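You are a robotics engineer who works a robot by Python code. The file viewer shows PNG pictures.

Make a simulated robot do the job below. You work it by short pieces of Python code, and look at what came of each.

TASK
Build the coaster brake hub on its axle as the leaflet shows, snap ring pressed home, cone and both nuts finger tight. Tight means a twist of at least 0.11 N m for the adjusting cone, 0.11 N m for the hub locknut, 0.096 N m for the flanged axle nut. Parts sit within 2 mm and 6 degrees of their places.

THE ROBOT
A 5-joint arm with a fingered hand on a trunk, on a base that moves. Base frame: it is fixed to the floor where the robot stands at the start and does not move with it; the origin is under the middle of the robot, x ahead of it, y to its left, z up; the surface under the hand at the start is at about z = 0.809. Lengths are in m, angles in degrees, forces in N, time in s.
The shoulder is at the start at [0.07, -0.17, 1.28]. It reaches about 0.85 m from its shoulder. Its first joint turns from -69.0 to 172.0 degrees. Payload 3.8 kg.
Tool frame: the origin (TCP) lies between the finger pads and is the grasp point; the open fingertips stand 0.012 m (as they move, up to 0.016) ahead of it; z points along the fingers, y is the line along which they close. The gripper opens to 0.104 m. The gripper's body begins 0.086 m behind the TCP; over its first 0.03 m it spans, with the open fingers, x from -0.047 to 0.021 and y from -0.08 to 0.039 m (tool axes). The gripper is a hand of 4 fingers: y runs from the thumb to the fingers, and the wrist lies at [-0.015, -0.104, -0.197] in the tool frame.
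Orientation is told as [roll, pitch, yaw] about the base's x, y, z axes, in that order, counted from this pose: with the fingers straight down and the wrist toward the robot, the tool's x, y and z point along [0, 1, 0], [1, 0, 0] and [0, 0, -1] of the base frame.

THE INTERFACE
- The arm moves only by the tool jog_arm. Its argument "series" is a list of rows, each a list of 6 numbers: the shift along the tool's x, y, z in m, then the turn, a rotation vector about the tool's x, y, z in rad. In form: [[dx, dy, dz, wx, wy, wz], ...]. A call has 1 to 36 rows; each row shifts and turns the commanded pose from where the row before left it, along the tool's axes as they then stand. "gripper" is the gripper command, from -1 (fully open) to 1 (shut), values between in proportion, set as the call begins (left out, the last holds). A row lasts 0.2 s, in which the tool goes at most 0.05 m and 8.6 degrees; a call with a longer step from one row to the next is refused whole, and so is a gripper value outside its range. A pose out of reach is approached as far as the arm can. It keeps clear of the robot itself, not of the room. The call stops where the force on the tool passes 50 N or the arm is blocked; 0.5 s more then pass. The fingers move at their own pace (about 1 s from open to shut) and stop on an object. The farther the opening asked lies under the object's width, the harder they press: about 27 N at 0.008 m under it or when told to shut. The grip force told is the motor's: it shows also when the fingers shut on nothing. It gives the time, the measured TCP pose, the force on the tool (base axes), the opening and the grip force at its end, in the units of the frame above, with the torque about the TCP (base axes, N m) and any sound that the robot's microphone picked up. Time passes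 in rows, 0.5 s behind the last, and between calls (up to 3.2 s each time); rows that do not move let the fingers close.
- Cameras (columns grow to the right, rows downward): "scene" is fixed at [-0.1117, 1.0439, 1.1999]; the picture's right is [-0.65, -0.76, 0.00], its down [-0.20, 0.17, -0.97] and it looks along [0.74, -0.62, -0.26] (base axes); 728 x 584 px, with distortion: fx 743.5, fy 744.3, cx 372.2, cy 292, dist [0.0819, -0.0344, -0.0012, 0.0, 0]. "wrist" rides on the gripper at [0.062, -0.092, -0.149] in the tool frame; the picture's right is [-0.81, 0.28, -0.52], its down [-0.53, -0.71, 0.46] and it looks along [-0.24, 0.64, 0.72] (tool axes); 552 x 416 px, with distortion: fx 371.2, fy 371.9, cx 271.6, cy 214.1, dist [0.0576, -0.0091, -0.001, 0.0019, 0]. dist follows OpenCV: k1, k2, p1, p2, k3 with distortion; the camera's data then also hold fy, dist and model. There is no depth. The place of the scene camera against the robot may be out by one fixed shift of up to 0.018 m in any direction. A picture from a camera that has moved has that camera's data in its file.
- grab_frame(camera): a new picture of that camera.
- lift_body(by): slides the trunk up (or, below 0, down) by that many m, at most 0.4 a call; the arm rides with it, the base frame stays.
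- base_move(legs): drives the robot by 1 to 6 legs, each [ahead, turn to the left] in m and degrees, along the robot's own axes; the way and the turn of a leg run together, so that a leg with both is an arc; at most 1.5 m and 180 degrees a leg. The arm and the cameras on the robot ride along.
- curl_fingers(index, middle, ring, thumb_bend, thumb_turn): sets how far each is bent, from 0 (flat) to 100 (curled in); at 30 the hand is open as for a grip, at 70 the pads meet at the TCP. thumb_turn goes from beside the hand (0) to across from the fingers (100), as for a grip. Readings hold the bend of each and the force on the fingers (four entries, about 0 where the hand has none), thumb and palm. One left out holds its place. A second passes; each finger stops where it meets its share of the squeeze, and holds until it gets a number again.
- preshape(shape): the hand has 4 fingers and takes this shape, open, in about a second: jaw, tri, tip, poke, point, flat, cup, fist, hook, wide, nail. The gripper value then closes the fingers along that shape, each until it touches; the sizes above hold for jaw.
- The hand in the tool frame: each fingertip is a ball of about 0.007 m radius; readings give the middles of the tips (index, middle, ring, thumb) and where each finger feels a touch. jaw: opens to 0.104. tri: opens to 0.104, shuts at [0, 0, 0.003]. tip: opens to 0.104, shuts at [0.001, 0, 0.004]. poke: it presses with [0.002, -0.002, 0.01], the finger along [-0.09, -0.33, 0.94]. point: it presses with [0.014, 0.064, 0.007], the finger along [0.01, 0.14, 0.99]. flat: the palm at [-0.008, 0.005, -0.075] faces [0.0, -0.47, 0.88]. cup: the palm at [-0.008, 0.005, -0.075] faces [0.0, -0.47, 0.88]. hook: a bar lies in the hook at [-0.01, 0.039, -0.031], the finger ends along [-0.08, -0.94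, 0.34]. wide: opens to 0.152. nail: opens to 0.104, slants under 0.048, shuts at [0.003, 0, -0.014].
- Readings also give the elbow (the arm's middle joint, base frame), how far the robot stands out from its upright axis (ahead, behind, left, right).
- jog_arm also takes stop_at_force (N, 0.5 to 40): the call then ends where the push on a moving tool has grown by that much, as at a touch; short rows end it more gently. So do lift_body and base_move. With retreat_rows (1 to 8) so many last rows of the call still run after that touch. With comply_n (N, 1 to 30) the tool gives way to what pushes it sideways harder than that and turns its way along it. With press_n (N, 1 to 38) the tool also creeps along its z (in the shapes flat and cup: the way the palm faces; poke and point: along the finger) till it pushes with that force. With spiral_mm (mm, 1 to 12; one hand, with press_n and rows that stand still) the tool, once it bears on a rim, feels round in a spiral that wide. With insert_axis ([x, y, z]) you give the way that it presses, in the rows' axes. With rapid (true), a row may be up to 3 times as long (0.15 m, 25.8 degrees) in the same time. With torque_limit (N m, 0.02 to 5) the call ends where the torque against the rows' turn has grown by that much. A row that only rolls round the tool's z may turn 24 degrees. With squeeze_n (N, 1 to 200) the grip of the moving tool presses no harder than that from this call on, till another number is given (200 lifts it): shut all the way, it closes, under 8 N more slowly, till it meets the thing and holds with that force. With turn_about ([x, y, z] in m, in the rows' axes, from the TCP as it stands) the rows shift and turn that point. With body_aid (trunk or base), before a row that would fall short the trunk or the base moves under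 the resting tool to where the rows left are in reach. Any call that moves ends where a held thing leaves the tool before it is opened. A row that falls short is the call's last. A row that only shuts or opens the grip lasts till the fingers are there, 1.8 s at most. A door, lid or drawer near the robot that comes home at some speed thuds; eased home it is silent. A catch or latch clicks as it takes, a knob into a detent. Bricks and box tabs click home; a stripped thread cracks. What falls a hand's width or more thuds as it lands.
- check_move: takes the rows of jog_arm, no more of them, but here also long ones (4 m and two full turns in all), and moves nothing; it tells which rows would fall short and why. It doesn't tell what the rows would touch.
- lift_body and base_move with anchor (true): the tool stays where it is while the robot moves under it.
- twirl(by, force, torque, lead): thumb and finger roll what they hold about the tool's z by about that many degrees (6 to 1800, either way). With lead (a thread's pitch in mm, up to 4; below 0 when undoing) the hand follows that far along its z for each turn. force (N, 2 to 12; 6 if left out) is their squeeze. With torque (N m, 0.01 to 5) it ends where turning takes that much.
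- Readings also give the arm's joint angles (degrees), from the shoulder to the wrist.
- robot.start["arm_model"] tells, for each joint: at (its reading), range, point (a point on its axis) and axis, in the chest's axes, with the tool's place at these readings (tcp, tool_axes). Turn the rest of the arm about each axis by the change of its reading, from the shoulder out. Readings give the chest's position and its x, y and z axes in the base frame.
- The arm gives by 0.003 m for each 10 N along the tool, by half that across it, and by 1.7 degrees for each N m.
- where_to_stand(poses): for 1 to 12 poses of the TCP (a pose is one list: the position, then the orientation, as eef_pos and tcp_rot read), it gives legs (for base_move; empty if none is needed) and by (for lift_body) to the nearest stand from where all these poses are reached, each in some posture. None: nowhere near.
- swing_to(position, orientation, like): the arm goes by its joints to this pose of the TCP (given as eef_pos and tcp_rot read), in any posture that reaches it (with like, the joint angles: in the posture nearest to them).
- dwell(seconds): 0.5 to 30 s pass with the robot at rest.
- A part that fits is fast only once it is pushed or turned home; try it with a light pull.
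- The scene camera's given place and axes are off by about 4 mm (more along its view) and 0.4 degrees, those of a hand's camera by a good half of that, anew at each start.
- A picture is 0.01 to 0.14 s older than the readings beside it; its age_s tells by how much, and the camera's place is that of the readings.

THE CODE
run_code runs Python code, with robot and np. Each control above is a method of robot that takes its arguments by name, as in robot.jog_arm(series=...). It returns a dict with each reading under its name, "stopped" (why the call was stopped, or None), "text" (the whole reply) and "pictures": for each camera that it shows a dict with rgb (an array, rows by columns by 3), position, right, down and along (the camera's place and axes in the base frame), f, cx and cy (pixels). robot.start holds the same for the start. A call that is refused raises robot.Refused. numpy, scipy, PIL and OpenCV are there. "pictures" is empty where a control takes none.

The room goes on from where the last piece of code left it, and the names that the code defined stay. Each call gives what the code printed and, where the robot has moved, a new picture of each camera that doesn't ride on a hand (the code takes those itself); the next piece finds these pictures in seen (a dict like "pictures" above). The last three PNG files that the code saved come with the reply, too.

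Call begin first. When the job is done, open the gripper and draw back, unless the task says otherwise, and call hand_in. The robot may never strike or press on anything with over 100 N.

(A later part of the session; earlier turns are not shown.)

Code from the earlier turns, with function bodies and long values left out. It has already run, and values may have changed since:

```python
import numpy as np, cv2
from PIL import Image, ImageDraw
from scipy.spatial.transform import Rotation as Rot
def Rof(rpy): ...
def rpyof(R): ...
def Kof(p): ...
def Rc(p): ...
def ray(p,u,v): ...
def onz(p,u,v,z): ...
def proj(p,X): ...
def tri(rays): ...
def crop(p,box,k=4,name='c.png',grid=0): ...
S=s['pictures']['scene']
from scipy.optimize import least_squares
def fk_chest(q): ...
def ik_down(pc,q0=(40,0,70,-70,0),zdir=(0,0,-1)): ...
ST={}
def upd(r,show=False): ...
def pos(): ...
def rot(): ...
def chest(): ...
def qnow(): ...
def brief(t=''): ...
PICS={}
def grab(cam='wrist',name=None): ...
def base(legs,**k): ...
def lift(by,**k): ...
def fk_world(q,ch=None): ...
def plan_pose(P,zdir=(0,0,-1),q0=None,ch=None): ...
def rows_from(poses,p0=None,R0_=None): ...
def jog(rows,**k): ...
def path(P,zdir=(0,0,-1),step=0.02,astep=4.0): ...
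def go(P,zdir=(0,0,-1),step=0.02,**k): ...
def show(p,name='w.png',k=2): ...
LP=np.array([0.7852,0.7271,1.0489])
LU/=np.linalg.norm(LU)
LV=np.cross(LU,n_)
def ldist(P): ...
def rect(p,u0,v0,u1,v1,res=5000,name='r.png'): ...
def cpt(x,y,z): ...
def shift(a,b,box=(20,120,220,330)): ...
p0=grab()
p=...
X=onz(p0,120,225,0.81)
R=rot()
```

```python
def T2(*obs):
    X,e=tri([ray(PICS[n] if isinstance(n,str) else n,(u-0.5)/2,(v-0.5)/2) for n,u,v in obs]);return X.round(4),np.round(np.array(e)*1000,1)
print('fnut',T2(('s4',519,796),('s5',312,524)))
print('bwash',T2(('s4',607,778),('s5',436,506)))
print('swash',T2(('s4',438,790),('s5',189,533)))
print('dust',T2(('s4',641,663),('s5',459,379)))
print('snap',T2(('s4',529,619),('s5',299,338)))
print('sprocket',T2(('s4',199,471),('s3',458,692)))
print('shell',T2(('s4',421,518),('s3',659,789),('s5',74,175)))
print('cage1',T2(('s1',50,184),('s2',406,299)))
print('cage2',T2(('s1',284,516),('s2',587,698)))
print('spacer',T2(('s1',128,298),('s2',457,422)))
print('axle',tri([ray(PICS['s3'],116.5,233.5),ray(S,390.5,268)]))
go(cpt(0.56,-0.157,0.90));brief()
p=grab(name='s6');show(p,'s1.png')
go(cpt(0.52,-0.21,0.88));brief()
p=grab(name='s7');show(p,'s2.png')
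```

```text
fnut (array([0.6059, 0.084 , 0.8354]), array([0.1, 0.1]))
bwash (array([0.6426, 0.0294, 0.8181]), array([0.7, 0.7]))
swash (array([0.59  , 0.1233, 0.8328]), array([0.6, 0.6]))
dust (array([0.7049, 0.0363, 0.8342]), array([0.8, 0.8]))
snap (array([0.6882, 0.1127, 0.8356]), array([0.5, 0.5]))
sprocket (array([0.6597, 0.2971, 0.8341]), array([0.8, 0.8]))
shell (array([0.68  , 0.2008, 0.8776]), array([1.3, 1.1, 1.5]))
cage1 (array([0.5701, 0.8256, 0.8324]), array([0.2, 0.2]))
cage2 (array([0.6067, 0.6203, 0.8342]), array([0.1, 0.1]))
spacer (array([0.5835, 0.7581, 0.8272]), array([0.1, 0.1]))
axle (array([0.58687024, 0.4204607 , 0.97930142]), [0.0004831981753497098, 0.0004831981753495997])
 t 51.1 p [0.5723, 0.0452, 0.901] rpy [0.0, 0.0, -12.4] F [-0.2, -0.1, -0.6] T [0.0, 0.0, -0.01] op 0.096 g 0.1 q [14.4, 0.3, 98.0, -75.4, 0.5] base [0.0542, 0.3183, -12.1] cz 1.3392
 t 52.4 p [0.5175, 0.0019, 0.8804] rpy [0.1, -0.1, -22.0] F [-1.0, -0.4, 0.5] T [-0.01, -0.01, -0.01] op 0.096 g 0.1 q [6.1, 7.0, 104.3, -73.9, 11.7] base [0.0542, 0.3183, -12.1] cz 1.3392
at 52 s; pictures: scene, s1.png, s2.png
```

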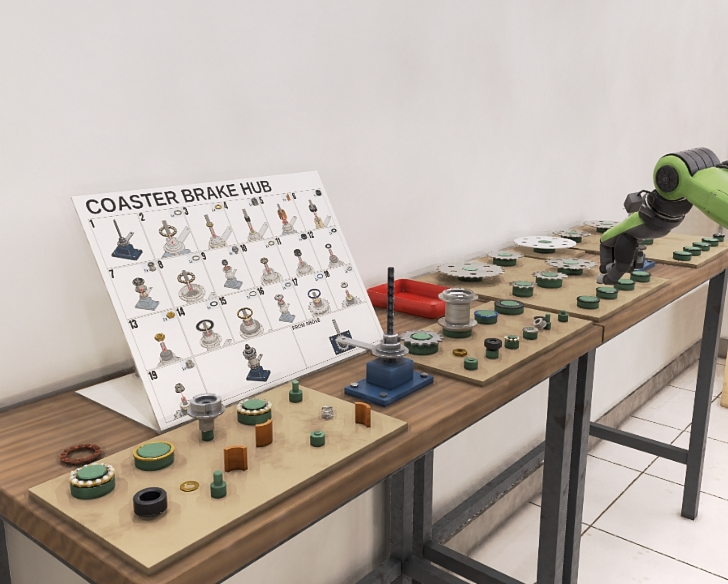

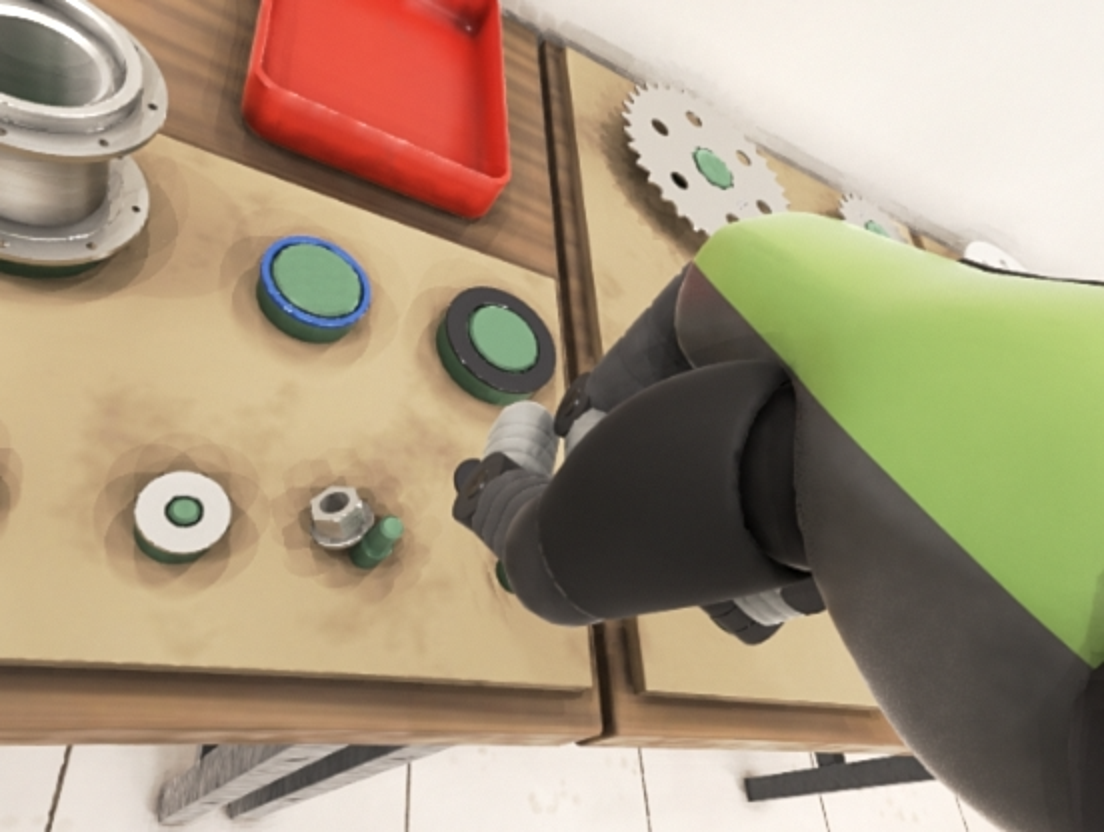

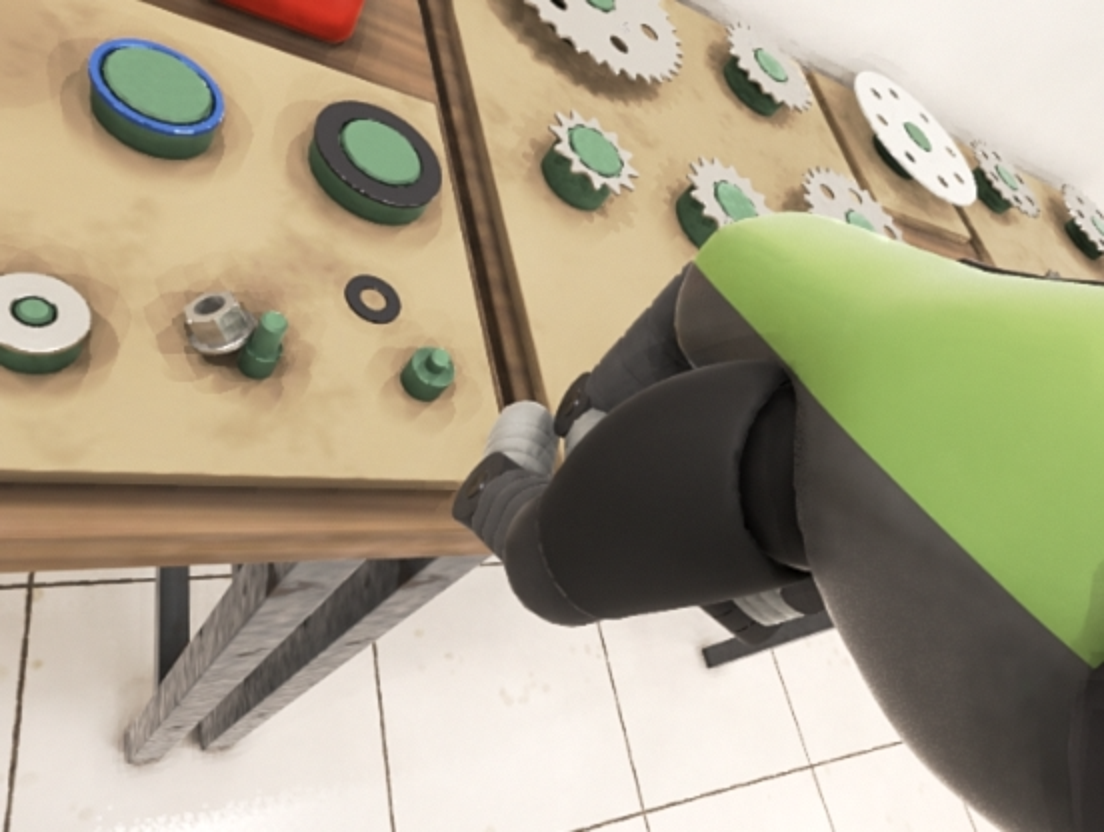

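```python
def zlean(side,fwd=0.0,yaw=None):
    # side>0: fingers point to the robot's left (hand body leans to the right); fwd>0: fingers point ahead
    c,A=chest();v=np.array([np.tan(np.radians(fwd)),np.tan(np.radians(side)),-1.0]);v/=np.linalg.norm(v);return A@v
def snap(name):
    p=grab(name=name);p['q']=qnow();p['ch']=chest();return p
go(cpt(0.55,-0.157,0.93));snap('c0')
base([[0,12]]);brief();snap('c1')
go(cpt(0.52,-0.157,1.04));snap('c2')
base([[0,24]]);brief();snap('c3')
for i,(x,y,z,sd,fw) in enumerate([(0.52,-0.17,1.04,20,0),(0.52,-0.20,1.04,-20,0),(0.50,-0.17,1.03,0,25),(0.60,-0.22,1.04,0,-12),(0.53,-0.10,1.03,0,0),(0.50,-0.25,1.03,0,0)]):
    try:
        go(cpt(x,y,z),zlean(sd,fw));brief(i);snap('c%d'%(4+i))
    except Exception as e: print(e)
def mont(names,cols=3,name='m.png',k=1):
    ims=[(PICS[n] if isinstance(n,str) else n) for n in names];ims=[i['rgb'] if isinstance(i,dict) else np.array(i) for i in ims]
    while len(ims)%cols: ims.append(np.zeros_like(ims[0]))
    im=Image.fromarray(np.vstack([np.hstack(ims[i:i+cols]) for i in range(0,len(ims),cols)]))
    im.resize((int(im.width*k),int(im.height*k)),Image.BICUBIC).save(name)
mont(['c%d'%i for i in range(1,10) if 'c%d'%i in PICS])
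```

```text
t 55.6 p [0.6059, 0.1596, 0.9299] rpy [0.1, 0.0, -0.3] F [-0.6, -0.3, 0.5] T [0.02, 0.01, -0.04] op 0.096 g 0.0 q [14.2, 0.1, 104.5, -81.6, 0.4] base [0.0543, 0.3156, 0.1] cz 1.3392
 t 59.1 p [0.5942, 0.3841, 1.041] rpy [-0.1, -0.3, 23.9] F [-0.1, 0.8, 0.0] T [0.03, 0.0, 0.02] op 0.096 g 0.0 q [20.5, 0.4, 121.9, -105.2, 0.5] base [0.0556, 0.3143, 24.2] cz 1.3378
0 t 61.7 p [0.5988, 0.376, 1.0396] rpy [16.0, 12.6, -12.2] F [-0.1, 0.4, -0.5] T [-0.03, 0.02, -0.01] op 0.096 g 0.1 q [23.2, 4.3, 118.5, -113.8, 42.8] base [0.0556, 0.3143, 24.2] cz 1.3379
1 t 65.7 p [0.6125, 0.3453, 1.0408] rpy [-18.5, 7.4, 45.1] F [-0.1, 0.6, -0.5] T [0.02, -0.01, 0.0] op 0.096 g 0.0 q [23.2, 3.5, 118.9, -108.2, -28.5] base [0.0556, 0.3143, 24.2] cz 1.3379
2 t 68.5 p [0.5816, 0.3672, 1.0305] rpy [1.2, -25.2, 21.6] F [0.1, 0.0, 0.0] T [0.03, -0.03, 0.01] op 0.096 g 0.0 q [-2.0, 3.3, 133.3, -69.2, 4.9] base [0.0556, 0.3143, 24.2] cz 1.3379
3 t 71.0 p [0.6924, 0.3589, 1.0381] rpy [-2.5, 11.9, 12.4] F [0.9, 0.3, -0.3] T [0.02, 0.0, -0.01] op 0.096 g 0.0 q [38.1, 7.2, 92.1, -105.9, 7.6] base [0.0556, 0.3143, 24.2] cz 1.3378
4 t 73.2 p [0.5792, 0.444, 1.0306] rpy [0.2, -0.1, 36.9] F [0.3, 0.3, -0.3] T [-0.03, 0.01, 0.0] op 0.096 g 0.1 q [21.4, -8.1, 117.1, -102.3, -12.0] base [0.0556, 0.3143, 24.2] cz 1.3379
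5 t 75.8 p [0.6124, 0.2929, 1.0317] rpy [0.1, 0.2, 0.6] F [0.1, 0.2, 0.0] T [0.02, 0.02, -0.03] op 0.096 g 0.1 q [16.7, 14.6, 124.0, -106.6, 23.9] base [0.0556, 0.3143, 24.2] cz 1.3379
at 76 s; pictures: scene, m.png
```

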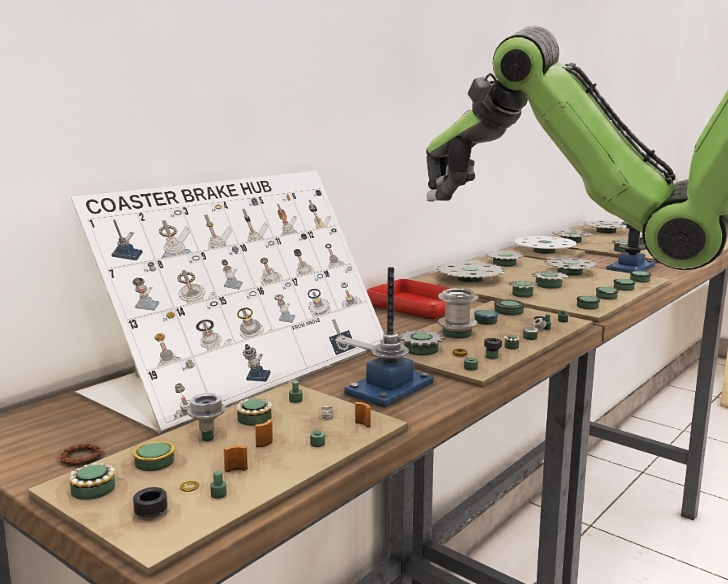

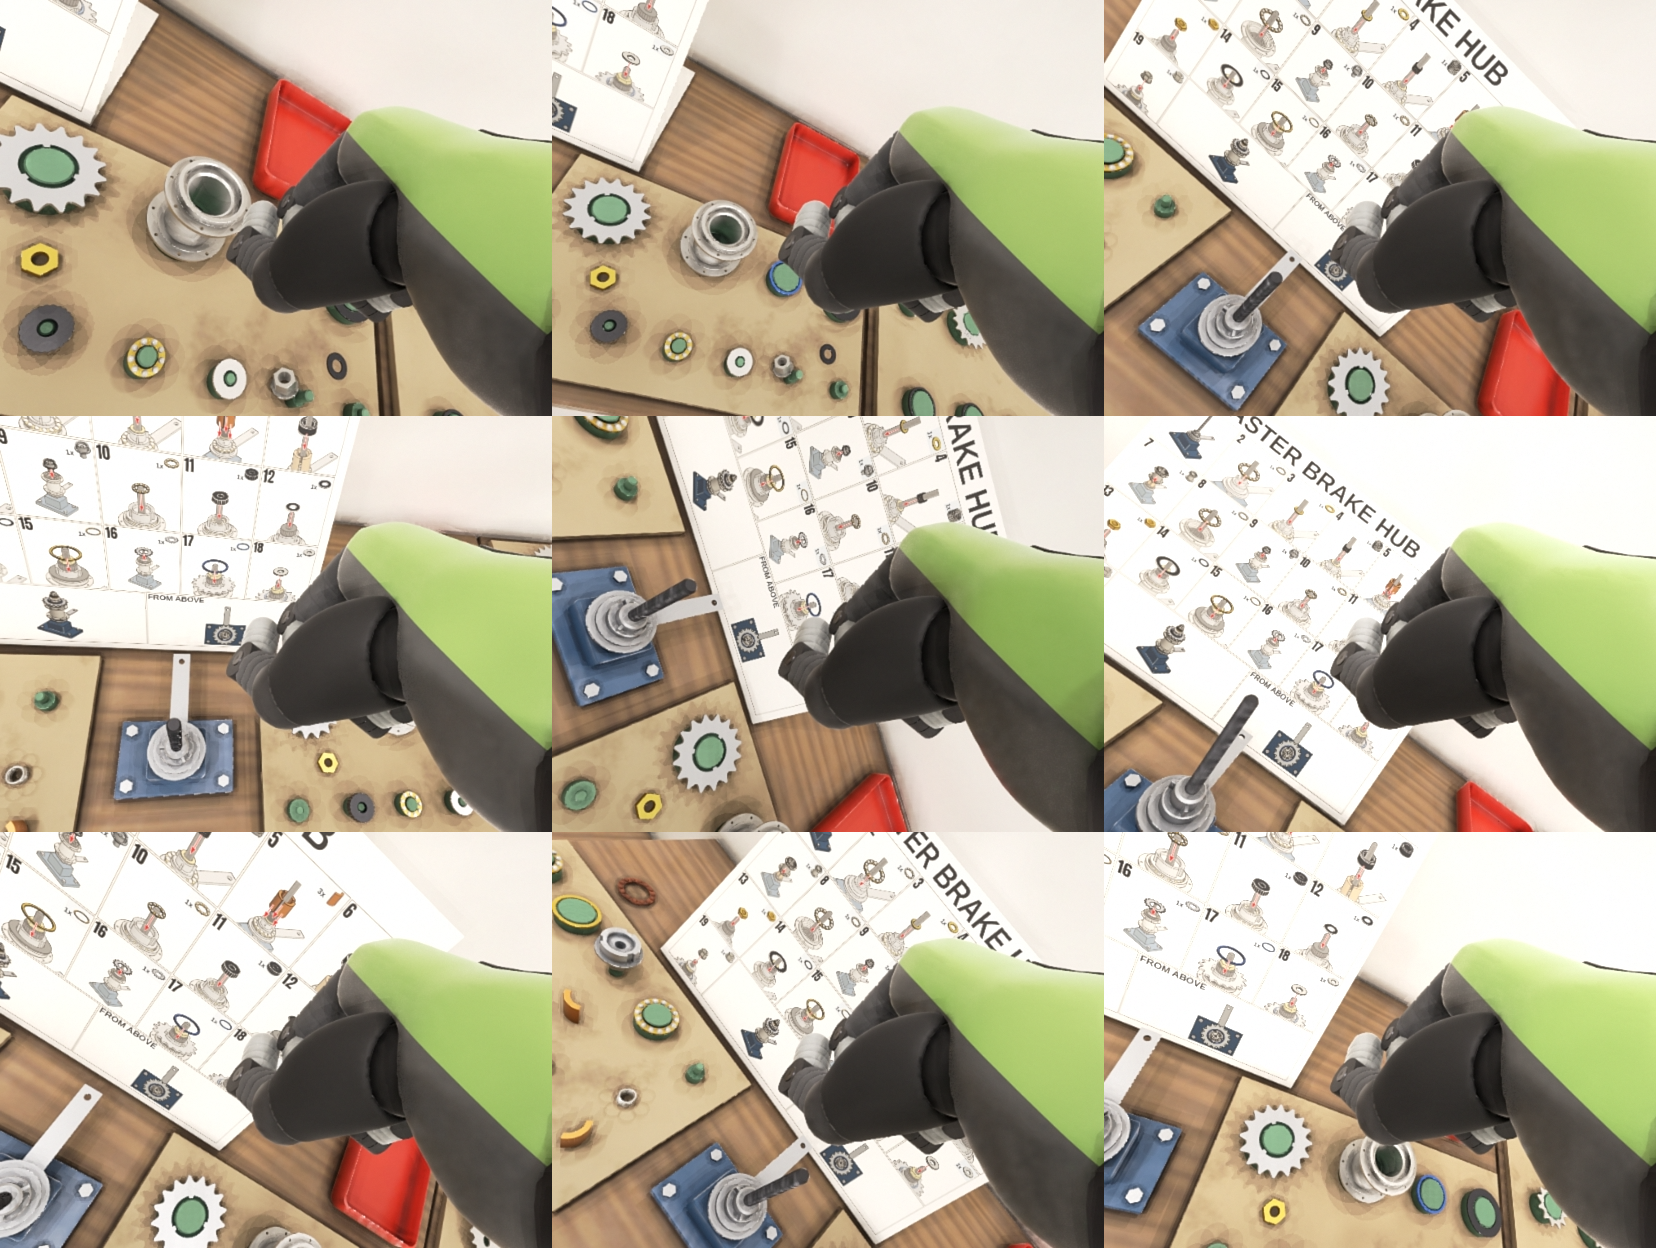

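```python
import pickle
pickle.dump((PICS,S),open('pics.pkl','wb'))
HM=np.zeros((416,552),np.uint8)
cv2.fillPoly(HM,[np.array([(552,125),(480,125),(395,100),(345,115),(265,185),(232,200),(218,255),(255,315),(350,318),(410,330),(470,416),(552,416)])],1)
HMw=np.zeros((416,552),np.uint8)
cv2.fillPoly(HMw,[np.array([(552,125),(480,125),(395,100),(345,115),(265,185),(260,300),(190,390),(190,416),(552,416)])],1)
def patch(p,u,v,h,res=2500,mask=None):
    g=np.arange(-h,h+1)/res;U,V=np.meshgrid(u+g,v+g)
    X=LP+U[...,None]*LU+V[...,None]*LV
    if ((X[h,h]-p['position'])@p['along'])<0.05: return None
    uv=proj(p,X.reshape(-1,3)).reshape(U.shape+(2,)).astype(np.float32)
    H,Wd=p['rgb'].shape[:2]
    if uv[...,0].min()<1 or uv[...,1].min()<1 or uv[...,0].max()>Wd-2 or uv[...,1].max()>H-2: return None
    if mask is not None and mask[uv[...,1].astype(int),uv[...,0].astype(int)].any(): return None
    if 'gray' not in p: p['gray']=cv2.cvtColor(p['rgb'],cv2.COLOR_RGB2GRAY).astype(np.float32)
    return cv2.GaussianBlur(cv2.remap(p['gray'],uv[...,0],uv[...,1],cv2.INTER_CUBIC),(0,0),1.2)
def subpk(c):
    y,x=np.unravel_index(c.argmax(),c.shape)
    if x in(0,c.shape[1]-1) or y in(0,c.shape[0]-1): return None
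    dx=0.5*(c[y,x-1]-c[y,x+1])/(c[y,x-1]-2*c[y,x]+c[y,x+1]);dy=0.5*(c[y-1,x]-c[y+1,x])/(c[y-1,x]-2*c[y,x]+c[y+1,x])
    return x+dx-(c.shape[1]-1)/2,y+dy-(c.shape[0]-1)/2,c[y,x]
feat=[]
for r_ in range(4):
    for c_ in range(6):
        if r_==3 and c_>0: continue
        u0,v0=c_*0.0647,r_*0.064
        feat+=[(u0+0.008,v0+0.008),(u0+0.055,v0+0.007),(u0+0.032,v0+0.028),(u0+0.032,v0+0.048)]
feat+=[(0.145,0.225),(0.145,0.24),(0.235,0.2),(0.27,0.2),(0.31,0.235)]+[(u,-0.014) for u in np.arange(0.02,0.31,0.03)]
Sd=dict(S);views=dict(PICS);views['S']=Sd
OBS=[];REF={}
for j,(u,v) in enumerate(feat):
    X=LP+u*LU+v*LV;c=[]
    for n,p in views.items():
        m=None if n=='S' else (HMw if n=='w1' else HM)
        b=patch(p,u,v,22+(25 if n=='S' else 12),mask=m)
        if b is not None: c.append((np.linalg.norm(X-p['position'])+(5 if n=='S' else 0),n,b))
    if len(c)<3: continue
    c.sort(key=lambda t:t[0]);ref=c[0][2][12:-12,12:-12];o=[]
    if ref.std()<8: continue
    for _,n,b in c:
        k=subpk(cv2.matchTemplate(b,ref,cv2.TM_CCOEFF_NORMED))
        if k and k[2]>(0.75 if n=='S' else 0.85): o.append((j,n,proj(views[n],X+k[0]/2500*LU+k[1]/2500*LV)[0]))
    if len(o)>=3: OBS+=o;REF[j]=(ref,c[0][1])
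from collections import Counter
print(len(REF),Counter(o[1] for o in OBS))
```

```text
83 Counter({'S': 83, 'w1': 54, 'L1': 41, 'c4': 32, 'L3': 28, 'c8': 23, 'c7': 23, 'L2': 20, 'c9': 20, 's1': 19, 'L4': 13, 'c3': 11, 's3': 8, 'c6': 6, 's4': 6, 'c2': 3})
at 76 s; pictures: none, as the robot has not moved
```

```python
from scipy.sparse import lil_matrix
# nominal camera mount as the readings give it
CO=np.mean([p['R'].T@(p['position']-p['tcp']) for p in PICS.values()],0)
CR=Rot.from_matrix(np.array([p['R'].T@Rc(p) for p in PICS.values()])).mean().as_matrix()
print(CO)
def orth(M):
    U,_,Vt=np.linalg.svd(M);return U@Vt
def fused(p):
    R2=orth(Rc(p))@CR.T;R=Rot.from_matrix(np.array([p['R'],R2])).mean([2,1]).as_matrix()
    return 0.5*(p['tcp']+p['position']-R@CO),R
def mkcam(p,c,R):
    q={k:p[k] for k in ('f','fy','cx','cy','dist','rgb')}
    if 'gray' in p:q['gray']=p['gray']
    q.update(position=c,right=R[:,0],down=R[:,1],along=R[:,2]);return q
def pj(p,c,R,X):
    x=(X-c)@R;a=x[...,0]/x[...,2];b=x[...,1]/x[...,2];k1,k2,p1,p2,k3=p['dist'];r2=a*a+b*b;f=1+k1*r2+k2*r2*r2+k3*r2**3
    return np.stack([p['f']*(a*f+2*p1*a*b+p2*(r2+2*a*a))+p['cx'],p['fy']*(b*f+p1*(r2+2*b*b)+2*p2*a*b)+p['cy']],-1)
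def rv(x): return Rot.from_rotvec(x).as_matrix()
def BA(OBS,X0):
    names=sorted({o[1] for o in OBS if o[1]!='S'});ids=sorted({o[0] for o in OBS},key=str);ix={j:i for i,j in enumerate(ids)}
    F={n:fused(PICS[n]) for n in names};N=len(names)
    by={n:(np.array([ix[o[0]] for o in OBS if o[1]==n]),np.array([o[2] for o in OBS if o[1]==n])) for n in names+['S']}
    def cams(x):
        C={}
        for i,n in enumerate(names):
            d=x[12+6*i:18+6*i];t=F[n][0]+d[:3];R=rv(d[3:])@F[n][1]
            C[n]=(t+R@(CO+x[:3]),R@rv(x[3:6])@CR)
        C['S']=(S['position']+x[6:9],rv(x[9:12])@orth(Rc(S)));return C
    def f(x):
        C=cams(x);X=x[12+6*N:].reshape(-1,3);r=[]
        for n,(i,uv) in by.items():
            e=(pj(views[n],*C[n],X[i])-uv).ravel()/0.25
            r.append(np.sign(e)*np.sqrt(2*(np.sqrt(1+e*e)-1)))
        d=x[12:12+6*N].reshape(-1,6)
        r+=[d[:,:3].ravel()/0.0006,d[:,3:].ravel()/0.001,x[:3]/0.003,x[3:6]/0.005,x[6:9]/0.012,x[9:12]/0.008]
        return np.concatenate(r)
    x0=np.r_[np.zeros(12+6*N),np.array([X0[j] for j in ids]).ravel()]
    s=least_squares(f,x0,x_scale=1e-3,max_nfev=25)
    cov=np.linalg.inv(s.jac.T@s.jac);sd=np.sqrt(np.diag(cov))
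    print('handeye mm',(s.x[:3]*1e3).round(2),'+-',(sd[:3]*1e3).round(2),'deg',np.degrees(s.x[3:6]).round(3),'+-',np.degrees(sd[3:6]).round(3))
    print('scene mm',(s.x[6:9]*1e3).round(2),'+-',(sd[6:9]*1e3).round(2),'deg',np.degrees(s.x[9:12]).round(3))
    C=cams(s.x);X=s.x[12+6*N:].reshape(-1,3)
    for i,n in enumerate(names+['S']):
        e=pj(views[n],*C[n],X[by[n][0]])-by[n][1]
        print(n,len(e),'rms %.2f'%np.sqrt((e**2).mean()),(s.x[12+6*i:15+6*i]*1e3).round(1) if n!='S' else '',np.degrees(s.x[15+6*i:18+6*i]).round(2) if n!='S' else '')
    return s.x[:12],C,{j:X[ix[j]] for j in ids}
X0={j:LP+u*LU+v*LV for j,(u,v) in enumerate(feat)}
HE,C,XX=BA(OBS,X0)
```

```text
[ 0.06187619 -0.09242162 -0.14902581]
handeye mm [-3.19  1.65  1.8 ] +- [0.83 0.79 1.21] deg [-0.092  0.101 -0.142] +- [0.081 0.069 0.081]
scene mm [-3.16  3.41 -7.48] +- [1.75 1.82 2.46] deg [-0.198  0.176  0.262]
L1 41 rms 0.03 [-0.5  0.  -0.3] [-0.03  0.02  0.03]
L2 20 rms 0.03 [0.  0.3 0.4] [-0.01 -0.01  0.01]
L3 28 rms 0.04 [ 0.2 -0.1 -0.2] [-0.01 -0.03  0.02]
L4 13 rms 0.03 [0.3 0.3 0.1] [-0.01 -0.02  0.02]
c2 3 rms 0.03 [ 0. -0.  0.] [ 0. -0. -0.]
c3 11 rms 0.04 [-0.4 -0.1 -0. ] [ 0.04  0.02 -0.01]
c4 32 rms 0.03 [-0.  -0.1  0.2] [ 0.   -0.   -0.02]
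c6 6 rms 0.05 [-0.1  0.2  0.3] [ 0.01 -0.01  0.02]
c7 23 rms 0.04 [-0.6  0.3 -0.6] [ 0.02  0.02 -0.01]
c8 23 rms 0.03 [-0.1 -0.3 -0.3] [ 0.02  0.03 -0.02]
c9 20 rms 0.04 [ 0.1 -0.   0.2] [ 0.01 -0.01 -0.01]
s1 19 rms 0.03 [ 0.3 -0.3  0.3] [-0.02 -0.02 -0.  ]
s3 8 rms 0.04 [ 0.7 -0.3  0. ] [ 0.01 -0.01 -0.04]
s4 6 rms 0.03 [-0.3  0.  -0.4] [-0.01  0.02  0.01]
w1 54 rms 0.04 [0.5 0.1 0.2] [-0.02 -0.02 -0.01]
S 83 rms 0.04
at 76 s; pictures: none, as the robot has not moved
```

```python
def cam(p,he=None):
    he=HE if he is None else he
    t,R=fused(p);q=mkcam(p,t+R@(CO+he[:3]),R@rv(he[3:6])@CR);q['tcp']=t;q['R']=R;return q
def scam(p): return mkcam(p,S['position']+HE[6:9],rv(HE[9:12])@orth(Rc(S)))
A_=np.array(list(XX.values()));n2=np.linalg.svd(A_-A_.mean(0))[2][2];n2*=np.sign(n2[2]);print(n2,((A_-A_.mean(0))@n2).std())
n_=n2;LU=np.cross([0,0,1],n_);LU/=np.linalg.norm(LU);LV=np.cross(LU,n_);LP=LP-n_*((LP-A_.mean(0))@n_)
V2={n:(mkcam(views[n],*C[n]) if n in C else cam(views[n])) for n in views}
OBS=[];REF={}
feat2=[(u,v) for u in np.arange(0.008,0.39,0.0162) for v in np.arange(-0.016,0.25,0.016)]
for j,(u,v) in enumerate(feat2):
    X=LP+u*LU+v*LV;c=[]
    for n,p in V2.items():
        m=None if n=='S' else (HMw if n=='w1' else HM)
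        b=patch(p,u,v,20+6,mask=m)
        if b is not None: c.append((np.linalg.norm(X-p['position'])+(5 if n=='S' else 0),n,b))
    if len(c)<3: continue
    c.sort(key=lambda t:t[0]);ref=c[0][2][6:-6,6:-6];o=[]
    gy,gx=np.gradient(ref);ev=np.linalg.eigvalsh(np.array([[(gx*gx).mean(),(gx*gy).mean()],[(gx*gy).mean(),(gy*gy).mean()]]))
    if ev[0]<14: continue
    for _,n,b in c:
        k=subpk(cv2.matchTemplate(b,ref,cv2.TM_CCOEFF_NORMED))
        if k and k[2]>(0.8 if n=='S' else 0.88): o.append((j,n,proj(V2[n],X+k[0]/2500*LU+k[1]/2500*LV)[0]))
    if len(o)>=3: OBS+=o;REF[j]=(ref,c[0][1])
print(len(REF))
HE,C,XX=BA(OBS,{j:LP+u*LU+v*LV for j,(u,v) in enumerate(feat2)})
```

```text
[-0.85366222 -0.14780619  0.49941379] 6.194436524163512e-05
182
handeye mm [-3.58  1.88  2.11] +- [0.62 0.66 0.94] deg [-0.071  0.141 -0.127] +- [0.061 0.054 0.061]
scene mm [-2.91  2.43 -5.74] +- [1.29 1.4  1.71] deg [-0.12   0.267  0.294]
L1 101 rms 0.04 [-0.5  0.  -0.3] [-0.03  0.01  0.04]
L2 44 rms 0.04 [0.  0.3 0.3] [-0.01 -0.01  0.03]
L3 65 rms 0.05 [ 0.1 -0.2 -0.2] [-0.01 -0.05  0.02]
L4 35 rms 0.04 [0.3 0.2 0.2] [-0.02 -0.01  0.02]
c2 8 rms 0.04 [ 0.  -0.  -0.1] [-0.01 -0.    0.  ]
c3 81 rms 0.05 [-0.5 -0.1 -0. ] [ 0.05  0.02 -0.02]
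c4 70 rms 0.05 [ 0.1 -0.1  0.2] [-0.01 -0.02 -0.03]
c5 59 rms 0.06 [ 0.1 -0.1  0.1] [-0.04 -0.02  0.02]
c6 122 rms 0.07 [-0.1  0.1  0.5] [-0.    0.03  0.03]
c7 52 rms 0.04 [-0.6  0.5 -0.7] [ 0.01  0.03 -0.02]
c8 73 rms 0.04 [-0.1 -0.3 -0.3] [ 0.04  0.04 -0.02]
c9 45 rms 0.05 [ 0.  -0.   0.2] [ 0.02 -0.01 -0.01]
s1 51 rms 0.04 [ 0.3 -0.3  0.5] [-0.02 -0.03  0.  ]
s2 6 rms 0.07 [-0.   0.1 -0.2] [0.   0.01 0.01]
s3 73 rms 0.05 [ 0.7 -0.1 -0. ] [ 0.03  0.01 -0.06]
s4 21 rms 0.03 [-0.4  0.  -0.5] [-0.01  0.03  0.01]
w1 126 rms 0.04 [0.6 0.1 0.3] [-0.03 -0.02 -0.  ]
S 180 rms 0.06
at 76 s; pictures: none, as the robot has not moved
```

```python
LEAF=dict(XX=XX,REF=REF,feat=feat2)
go(cpt(0.52,-0.157,1.05));base([[0,32]]);go(cpt(0.52,-0.157,1.0));brief()
ims=[];ims2=[]
def handcrop(ps,r=(70,95,70,35),k=3):
    u,v=proj(ps,pos())[0].round().astype(int);box=(u-r[0],v-r[1],u+r[2],v+r[3]);im=crop(ps,box,k,None);d=ImageDraw.Draw(im)
    for t in ST['fingertips']:
        X=pos()+rot()@np.array(t);a,b=(proj(ps,X)[0]+0.5-box[:2])*k;rr=0.007*743/((X-ps['position'])@ps['along'])*k
        d.ellipse([a-rr,b-rr,a+rr,b+rr],outline=(255,0,0))
    return np.array(im)
def wtips(p,k=1):
    c=cam(p);im=Image.fromarray(p['rgb']);d=ImageDraw.Draw(im)
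    for t in p['tips']:
        X=c['tcp']+c['R']@np.array(t);a,b=proj(c,X)[0];rr=0.007*371/((X-c['position'])@c['along']);d.ellipse([a-rr,b-rr,a+rr,b+rr],outline=(255,0,0))
    return np.array(im)
for sh in ('tip','nail','tri'):
    upd(robot.preshape(shape=sh))
    for g in (-1,0.1,0.6):
        jog([[0]*6]*3,gripper=g);print(sh,g,ST['opening'],ST['bend'],ST['fingertips'])
        ims.append(handcrop(scam(grab('scene'))));ims2.append(wtips(grab())[100:416,100:452])
mont(ims,3,'a.png');mont(ims2,3,'b.png',1.3)
```

```text
t 80.0 p [0.4686, 0.6695, 0.9973] rpy [0.3, 0.0, 56.6] F [-0.4, 0.1, 0.6] T [0.05, -0.01, 0.04] op 0.096 g 0.1 q [15.9, 0.1, 117.8, -96.7, 0.7] base [0.0543, 0.3145, 57.1] cz 1.3379
tip -1 0.0974 [31.0, 93.0, 95.0, 33.0, 97.0] [[0.001, 0.059, 0.0022], [-0.0089, -0.0038, -0.0467], [-0.0252, -0.0073, -0.055], [0.0003, -0.059, 0.0013]]
tip 0.1 0.0467 [51.0, 93.0, 95.0, 52.0, 100.0] [[-0.0001, 0.0302, 0.0042], [-0.0089, -0.0038, -0.0467], [-0.0252, -0.0073, -0.055], [0.0, -0.0313, 0.004]]
tip 0.6 0.0189 [63.0, 93.0, 95.0, 62.0, 100.0] [[-0.0001, 0.0161, 0.0045], [-0.0089, -0.0038, -0.0467], [-0.0255, -0.0074, -0.0557], [-0.0006, -0.017, 0.0031]]
nail -1 0.0987 [30.0, 93.0, 95.0, 33.0, 97.0] [[-0.0003, 0.0585, 0.0017], [-0.0089, -0.0038, -0.0467], [-0.0251, -0.0078, -0.0549], [0.0006, -0.0603, 0.0018]]
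nail 0.1 0.0469 [61.0, 93.0, 95.0, 39.0, 100.0] [[0.0008, 0.0296, -0.0139], [-0.0089, -0.0038, -0.0467], [-0.0251, -0.0078, -0.0549], [0.0016, -0.0308, -0.0131]]
nail 0.6 0.0199 [72.0, 93.0, 95.0, 50.0, 100.0] [[0.0029, 0.0172, -0.0132], [-0.0089, -0.0038, -0.0467], [-0.0251, -0.0078, -0.0549], [0.0023, -0.0172, -0.0154]]
tri -1 0.0977 [31.0, 30.0, 95.0, 34.0, 97.0] [[0.0086, 0.0568, 0.0031], [-0.0093, 0.0587, 0.0041], [-0.0251, -0.0078, -0.0549], [0.0006, -0.0595, 0.0016]]
tri 0.1 0.0466 [52.0, 52.0, 95.0, 52.0, 100.0] [[0.0096, 0.0295, 0.0036], [-0.0094, 0.0315, 0.0039], [-0.0251, -0.0078, -0.0549], [-0.0006, -0.031, 0.0035]]
tri 0.6 0.0202 [62.0, 62.0, 95.0, 62.0, 100.0] [[0.0087, 0.017, 0.0045], [-0.0091, 0.0172, 0.0047], [-0.0251, -0.0078, -0.0549], [-0.0006, -0.0172, 0.0031]]
at 99 s; pictures: scene, a.png, b.png
```

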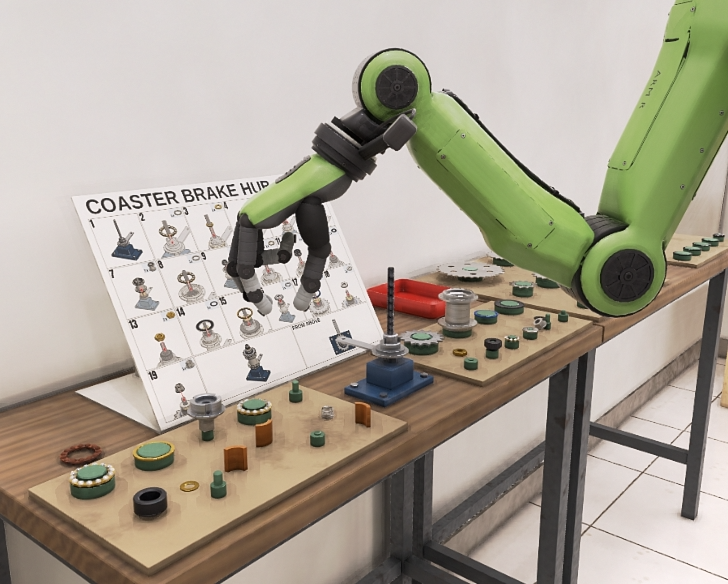

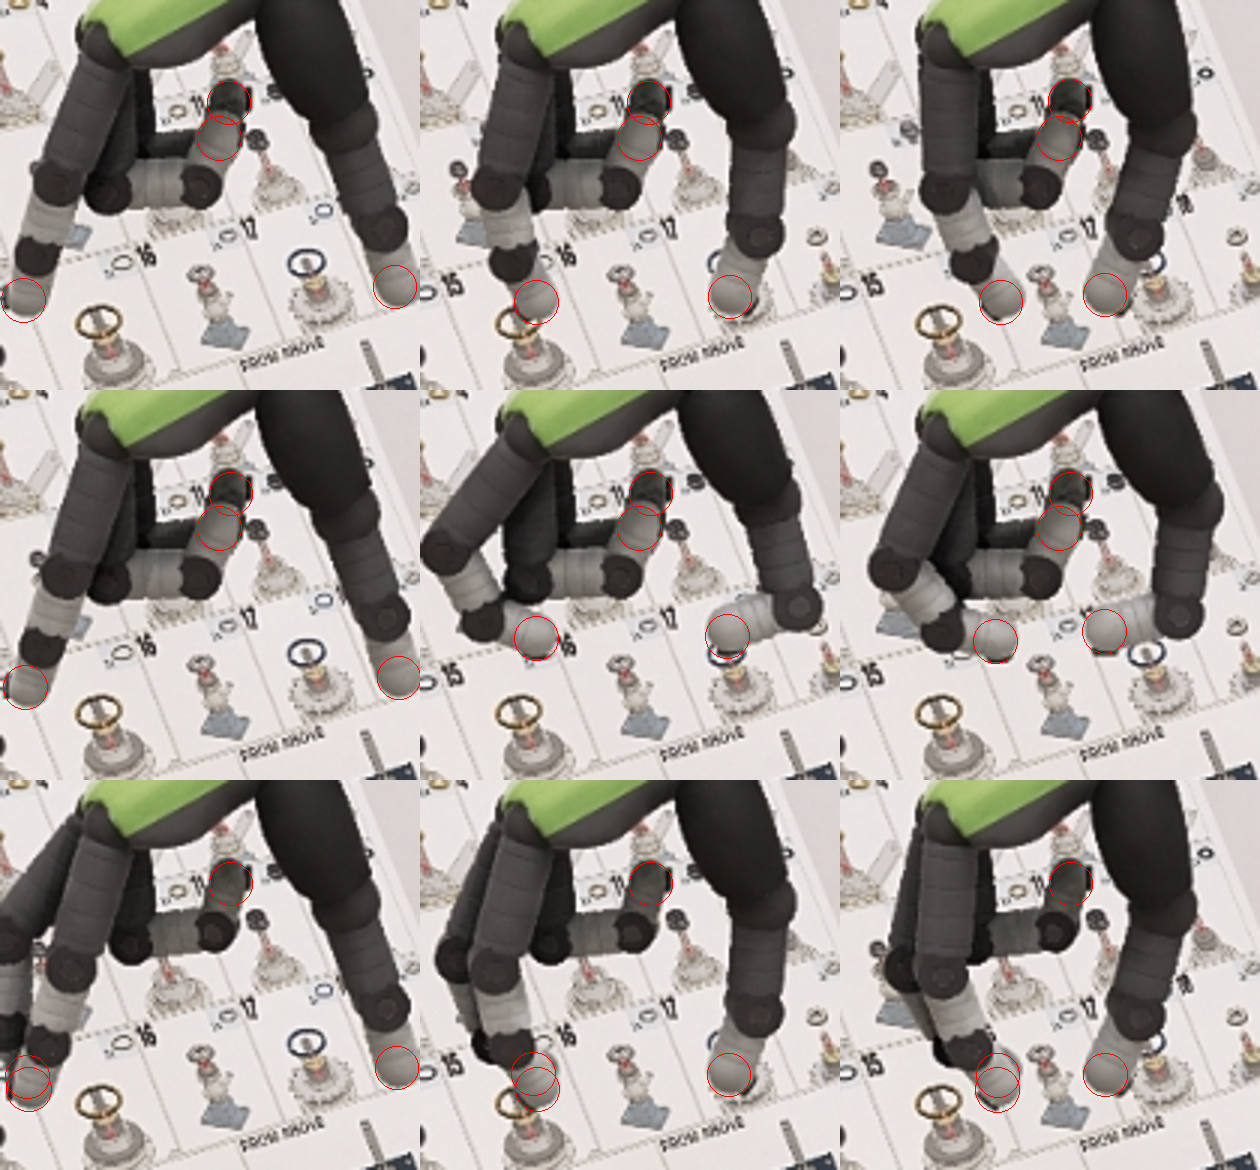

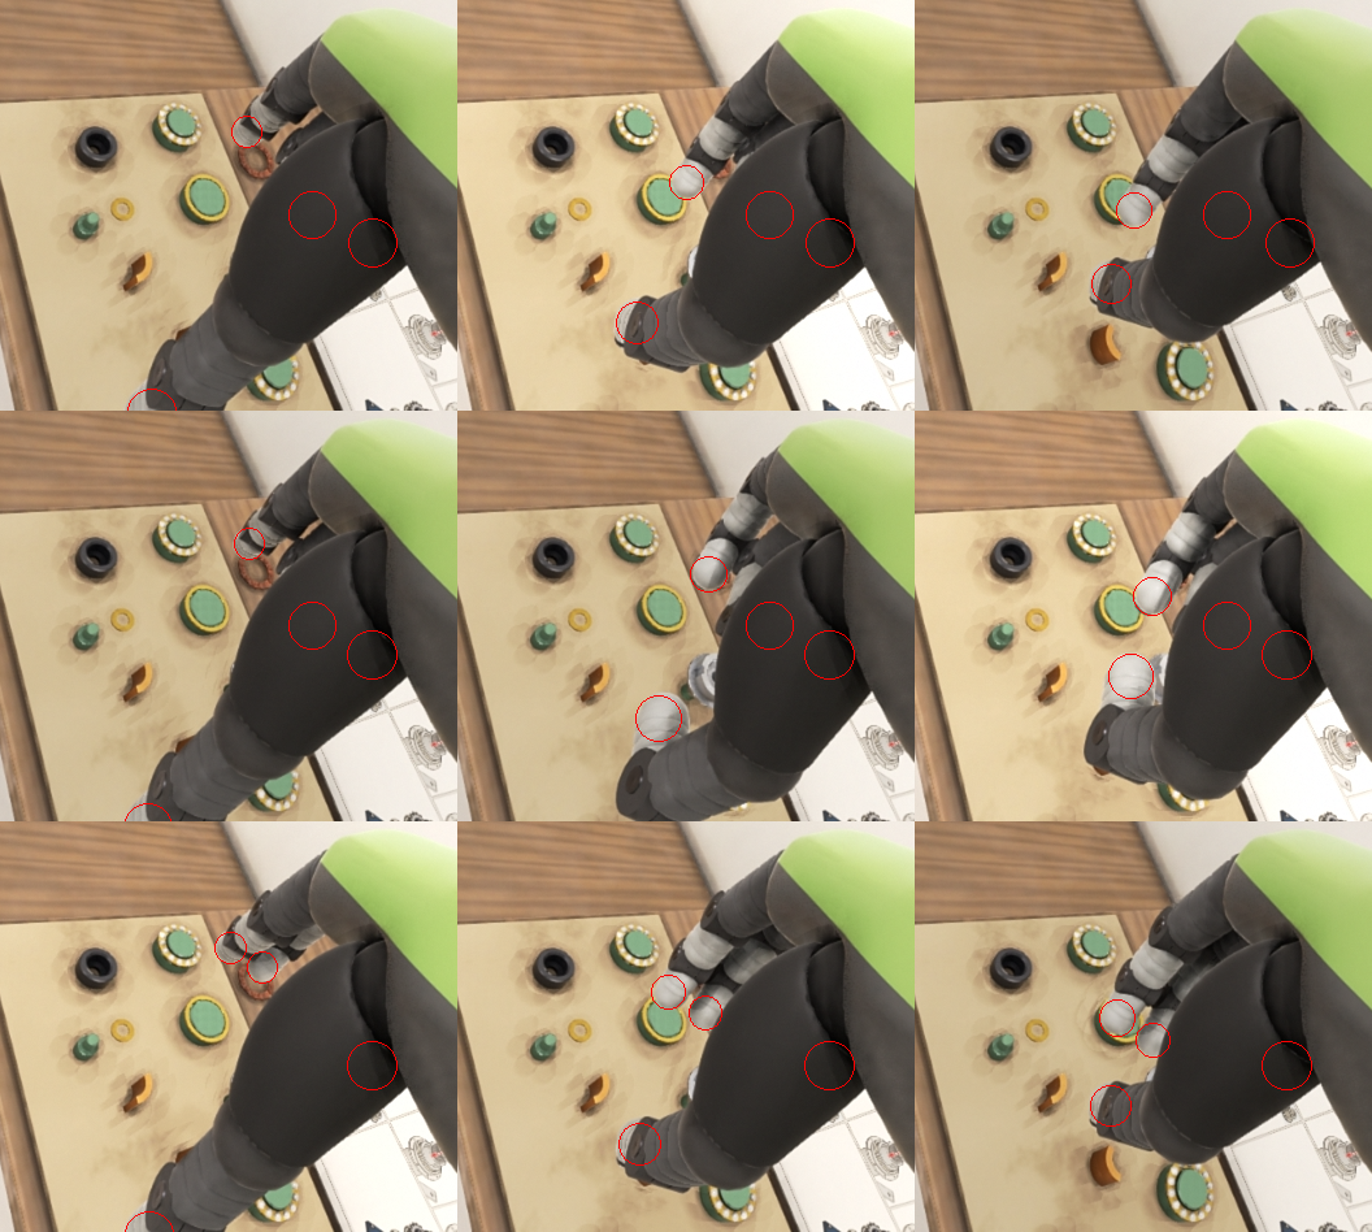

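```python
CAM={n:(mkcam(views[n],*C[n]) if n in C else cam(views[n])) for n in views}
def warp(c,O,eu,ev,hu,v0,v1,res):
    us=np.arange(-hu,hu,1/res);vs=np.arange(v1,v0,-1/res);U,V=np.meshgrid(us,vs)
    X=O+U[...,None]*eu+V[...,None]*ev
    uv=pj(c,np.array(c['position']),Rc(c),X).astype(np.float32)
    return cv2.remap(c['rgb'],uv[...,0],uv[...,1],cv2.INTER_CUBIC)
def top(c,P,h=0.03,res=8000,circ=(),ticks=True,gam=1):
    # top view: x up, y to the left
    P=np.array(P,float);a=warp(c,P,np.array([0,-1.,0]),np.array([1.,0,0]),h,-h,h,res)
    if gam!=1:a=(255*(a/255.)**gam).astype(np.uint8)
    im=Image.fromarray(a);d=ImageDraw.Draw(im);m=h*res
    for r in circ: d.ellipse([m-r*res,m-r*res,m+r*res,m+r*res],outline=(255,0,0))
    d.line([m-5,m,m+5,m],fill=(255,0,0));d.line([m,m-5,m,m+5],fill=(255,0,0))
    if ticks:
        for k in range(-int(h*200),int(h*200)+1):
            t=m+k*0.005*res;d.line([t,0,t,6],fill=(255,0,0));d.line([0,t,6,t],fill=(255,0,0))
            if k%2==0:d.text((t-6,7),str(-5*k),fill=(255,0,0));d.text((8,t-5),str(-5*k),fill=(255,0,0))
    return np.array(im)
def side(c,P,z0,z1,h=0.03,res=8000,circ=(),gam=1):
    P=np.array([P[0],P[1],0.]);f=P-c['position'];f[2]=0;f/=np.linalg.norm(f);eu=np.cross(f,[0,0,1.])
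    a=warp(c,P,eu,np.array([0,0,1.]),h,z0,z1,res)
    if gam!=1:a=(255*(a/255.)**gam).astype(np.uint8)
    im=Image.fromarray(a);d=ImageDraw.Draw(im);m=h*res
    for z in np.arange(np.ceil(z0*200)/200,z1,0.005):
        t=(z1-z)*res;d.line([0,t,6,t],fill=(255,0,0));d.line([m-2,t,m+2,t],fill=(255,0,0))
        if round(z*200)%2==0:d.text((8,t-5),'%.0f'%(z*1000),fill=(255,0,0))
    for k in range(-int(h*200),int(h*200)+1):
        t=m+k*0.005*res;d.line([t,0,t,6],fill=(255,0,0))
        if k%2==0:d.text((t-6,7),str(5*k),fill=(255,0,0))
    for r,z in circ:
        a=np.linspace(0,2*np.pi,60);X=P+np.c_[r*np.cos(a),r*np.sin(a),z+0*a];o=c['position'];t=((P-o)@f)/((X-o)@f);Y=o+(X-o)*t[:,None]
        d.line([(m+(y-P)@eu*res,(z1-y[2])*res) for y in Y],fill=(0,255,0))
    return np.array(im)
def hst(ims,name='m.png',cols=None):
    cols=cols or len(ims);H=max(i.shape[0] for i in ims);Wd=max(i.shape[1] for i in ims)
    ims=[np.pad(i,((0,H-i.shape[0]+2),(0,Wd-i.shape[1]+2),(0,0))) for i in ims]
    while len(ims)%cols: ims.append(np.zeros_like(ims[0]))
    Image.fromarray(np.vstack([np.hstack(ims[i:i+cols]) for i in range(0,len(ims),cols)])).save(name)
AX,e=tri([ray(CAM['s3'],116,233),ray(CAM['S'],390.5,267.5)]);print(AX,e)
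hst([side(CAM[n],AX,0.80,0.99,0.04,6000) for n in ('S','c6','c5')],'a.png')
hst([top(CAM[n],AX,0.012,16000,(0.00475,),gam=0.6) for n in ('s3','c3','c4','c5','c6','c8')],'b.png',3)
```

```text
[0.59329571 0.42001422 0.9701805 ] [0.00022457675027898985, 0.00022457675027879993]
at 99 s; pictures: a.png, b.png
```

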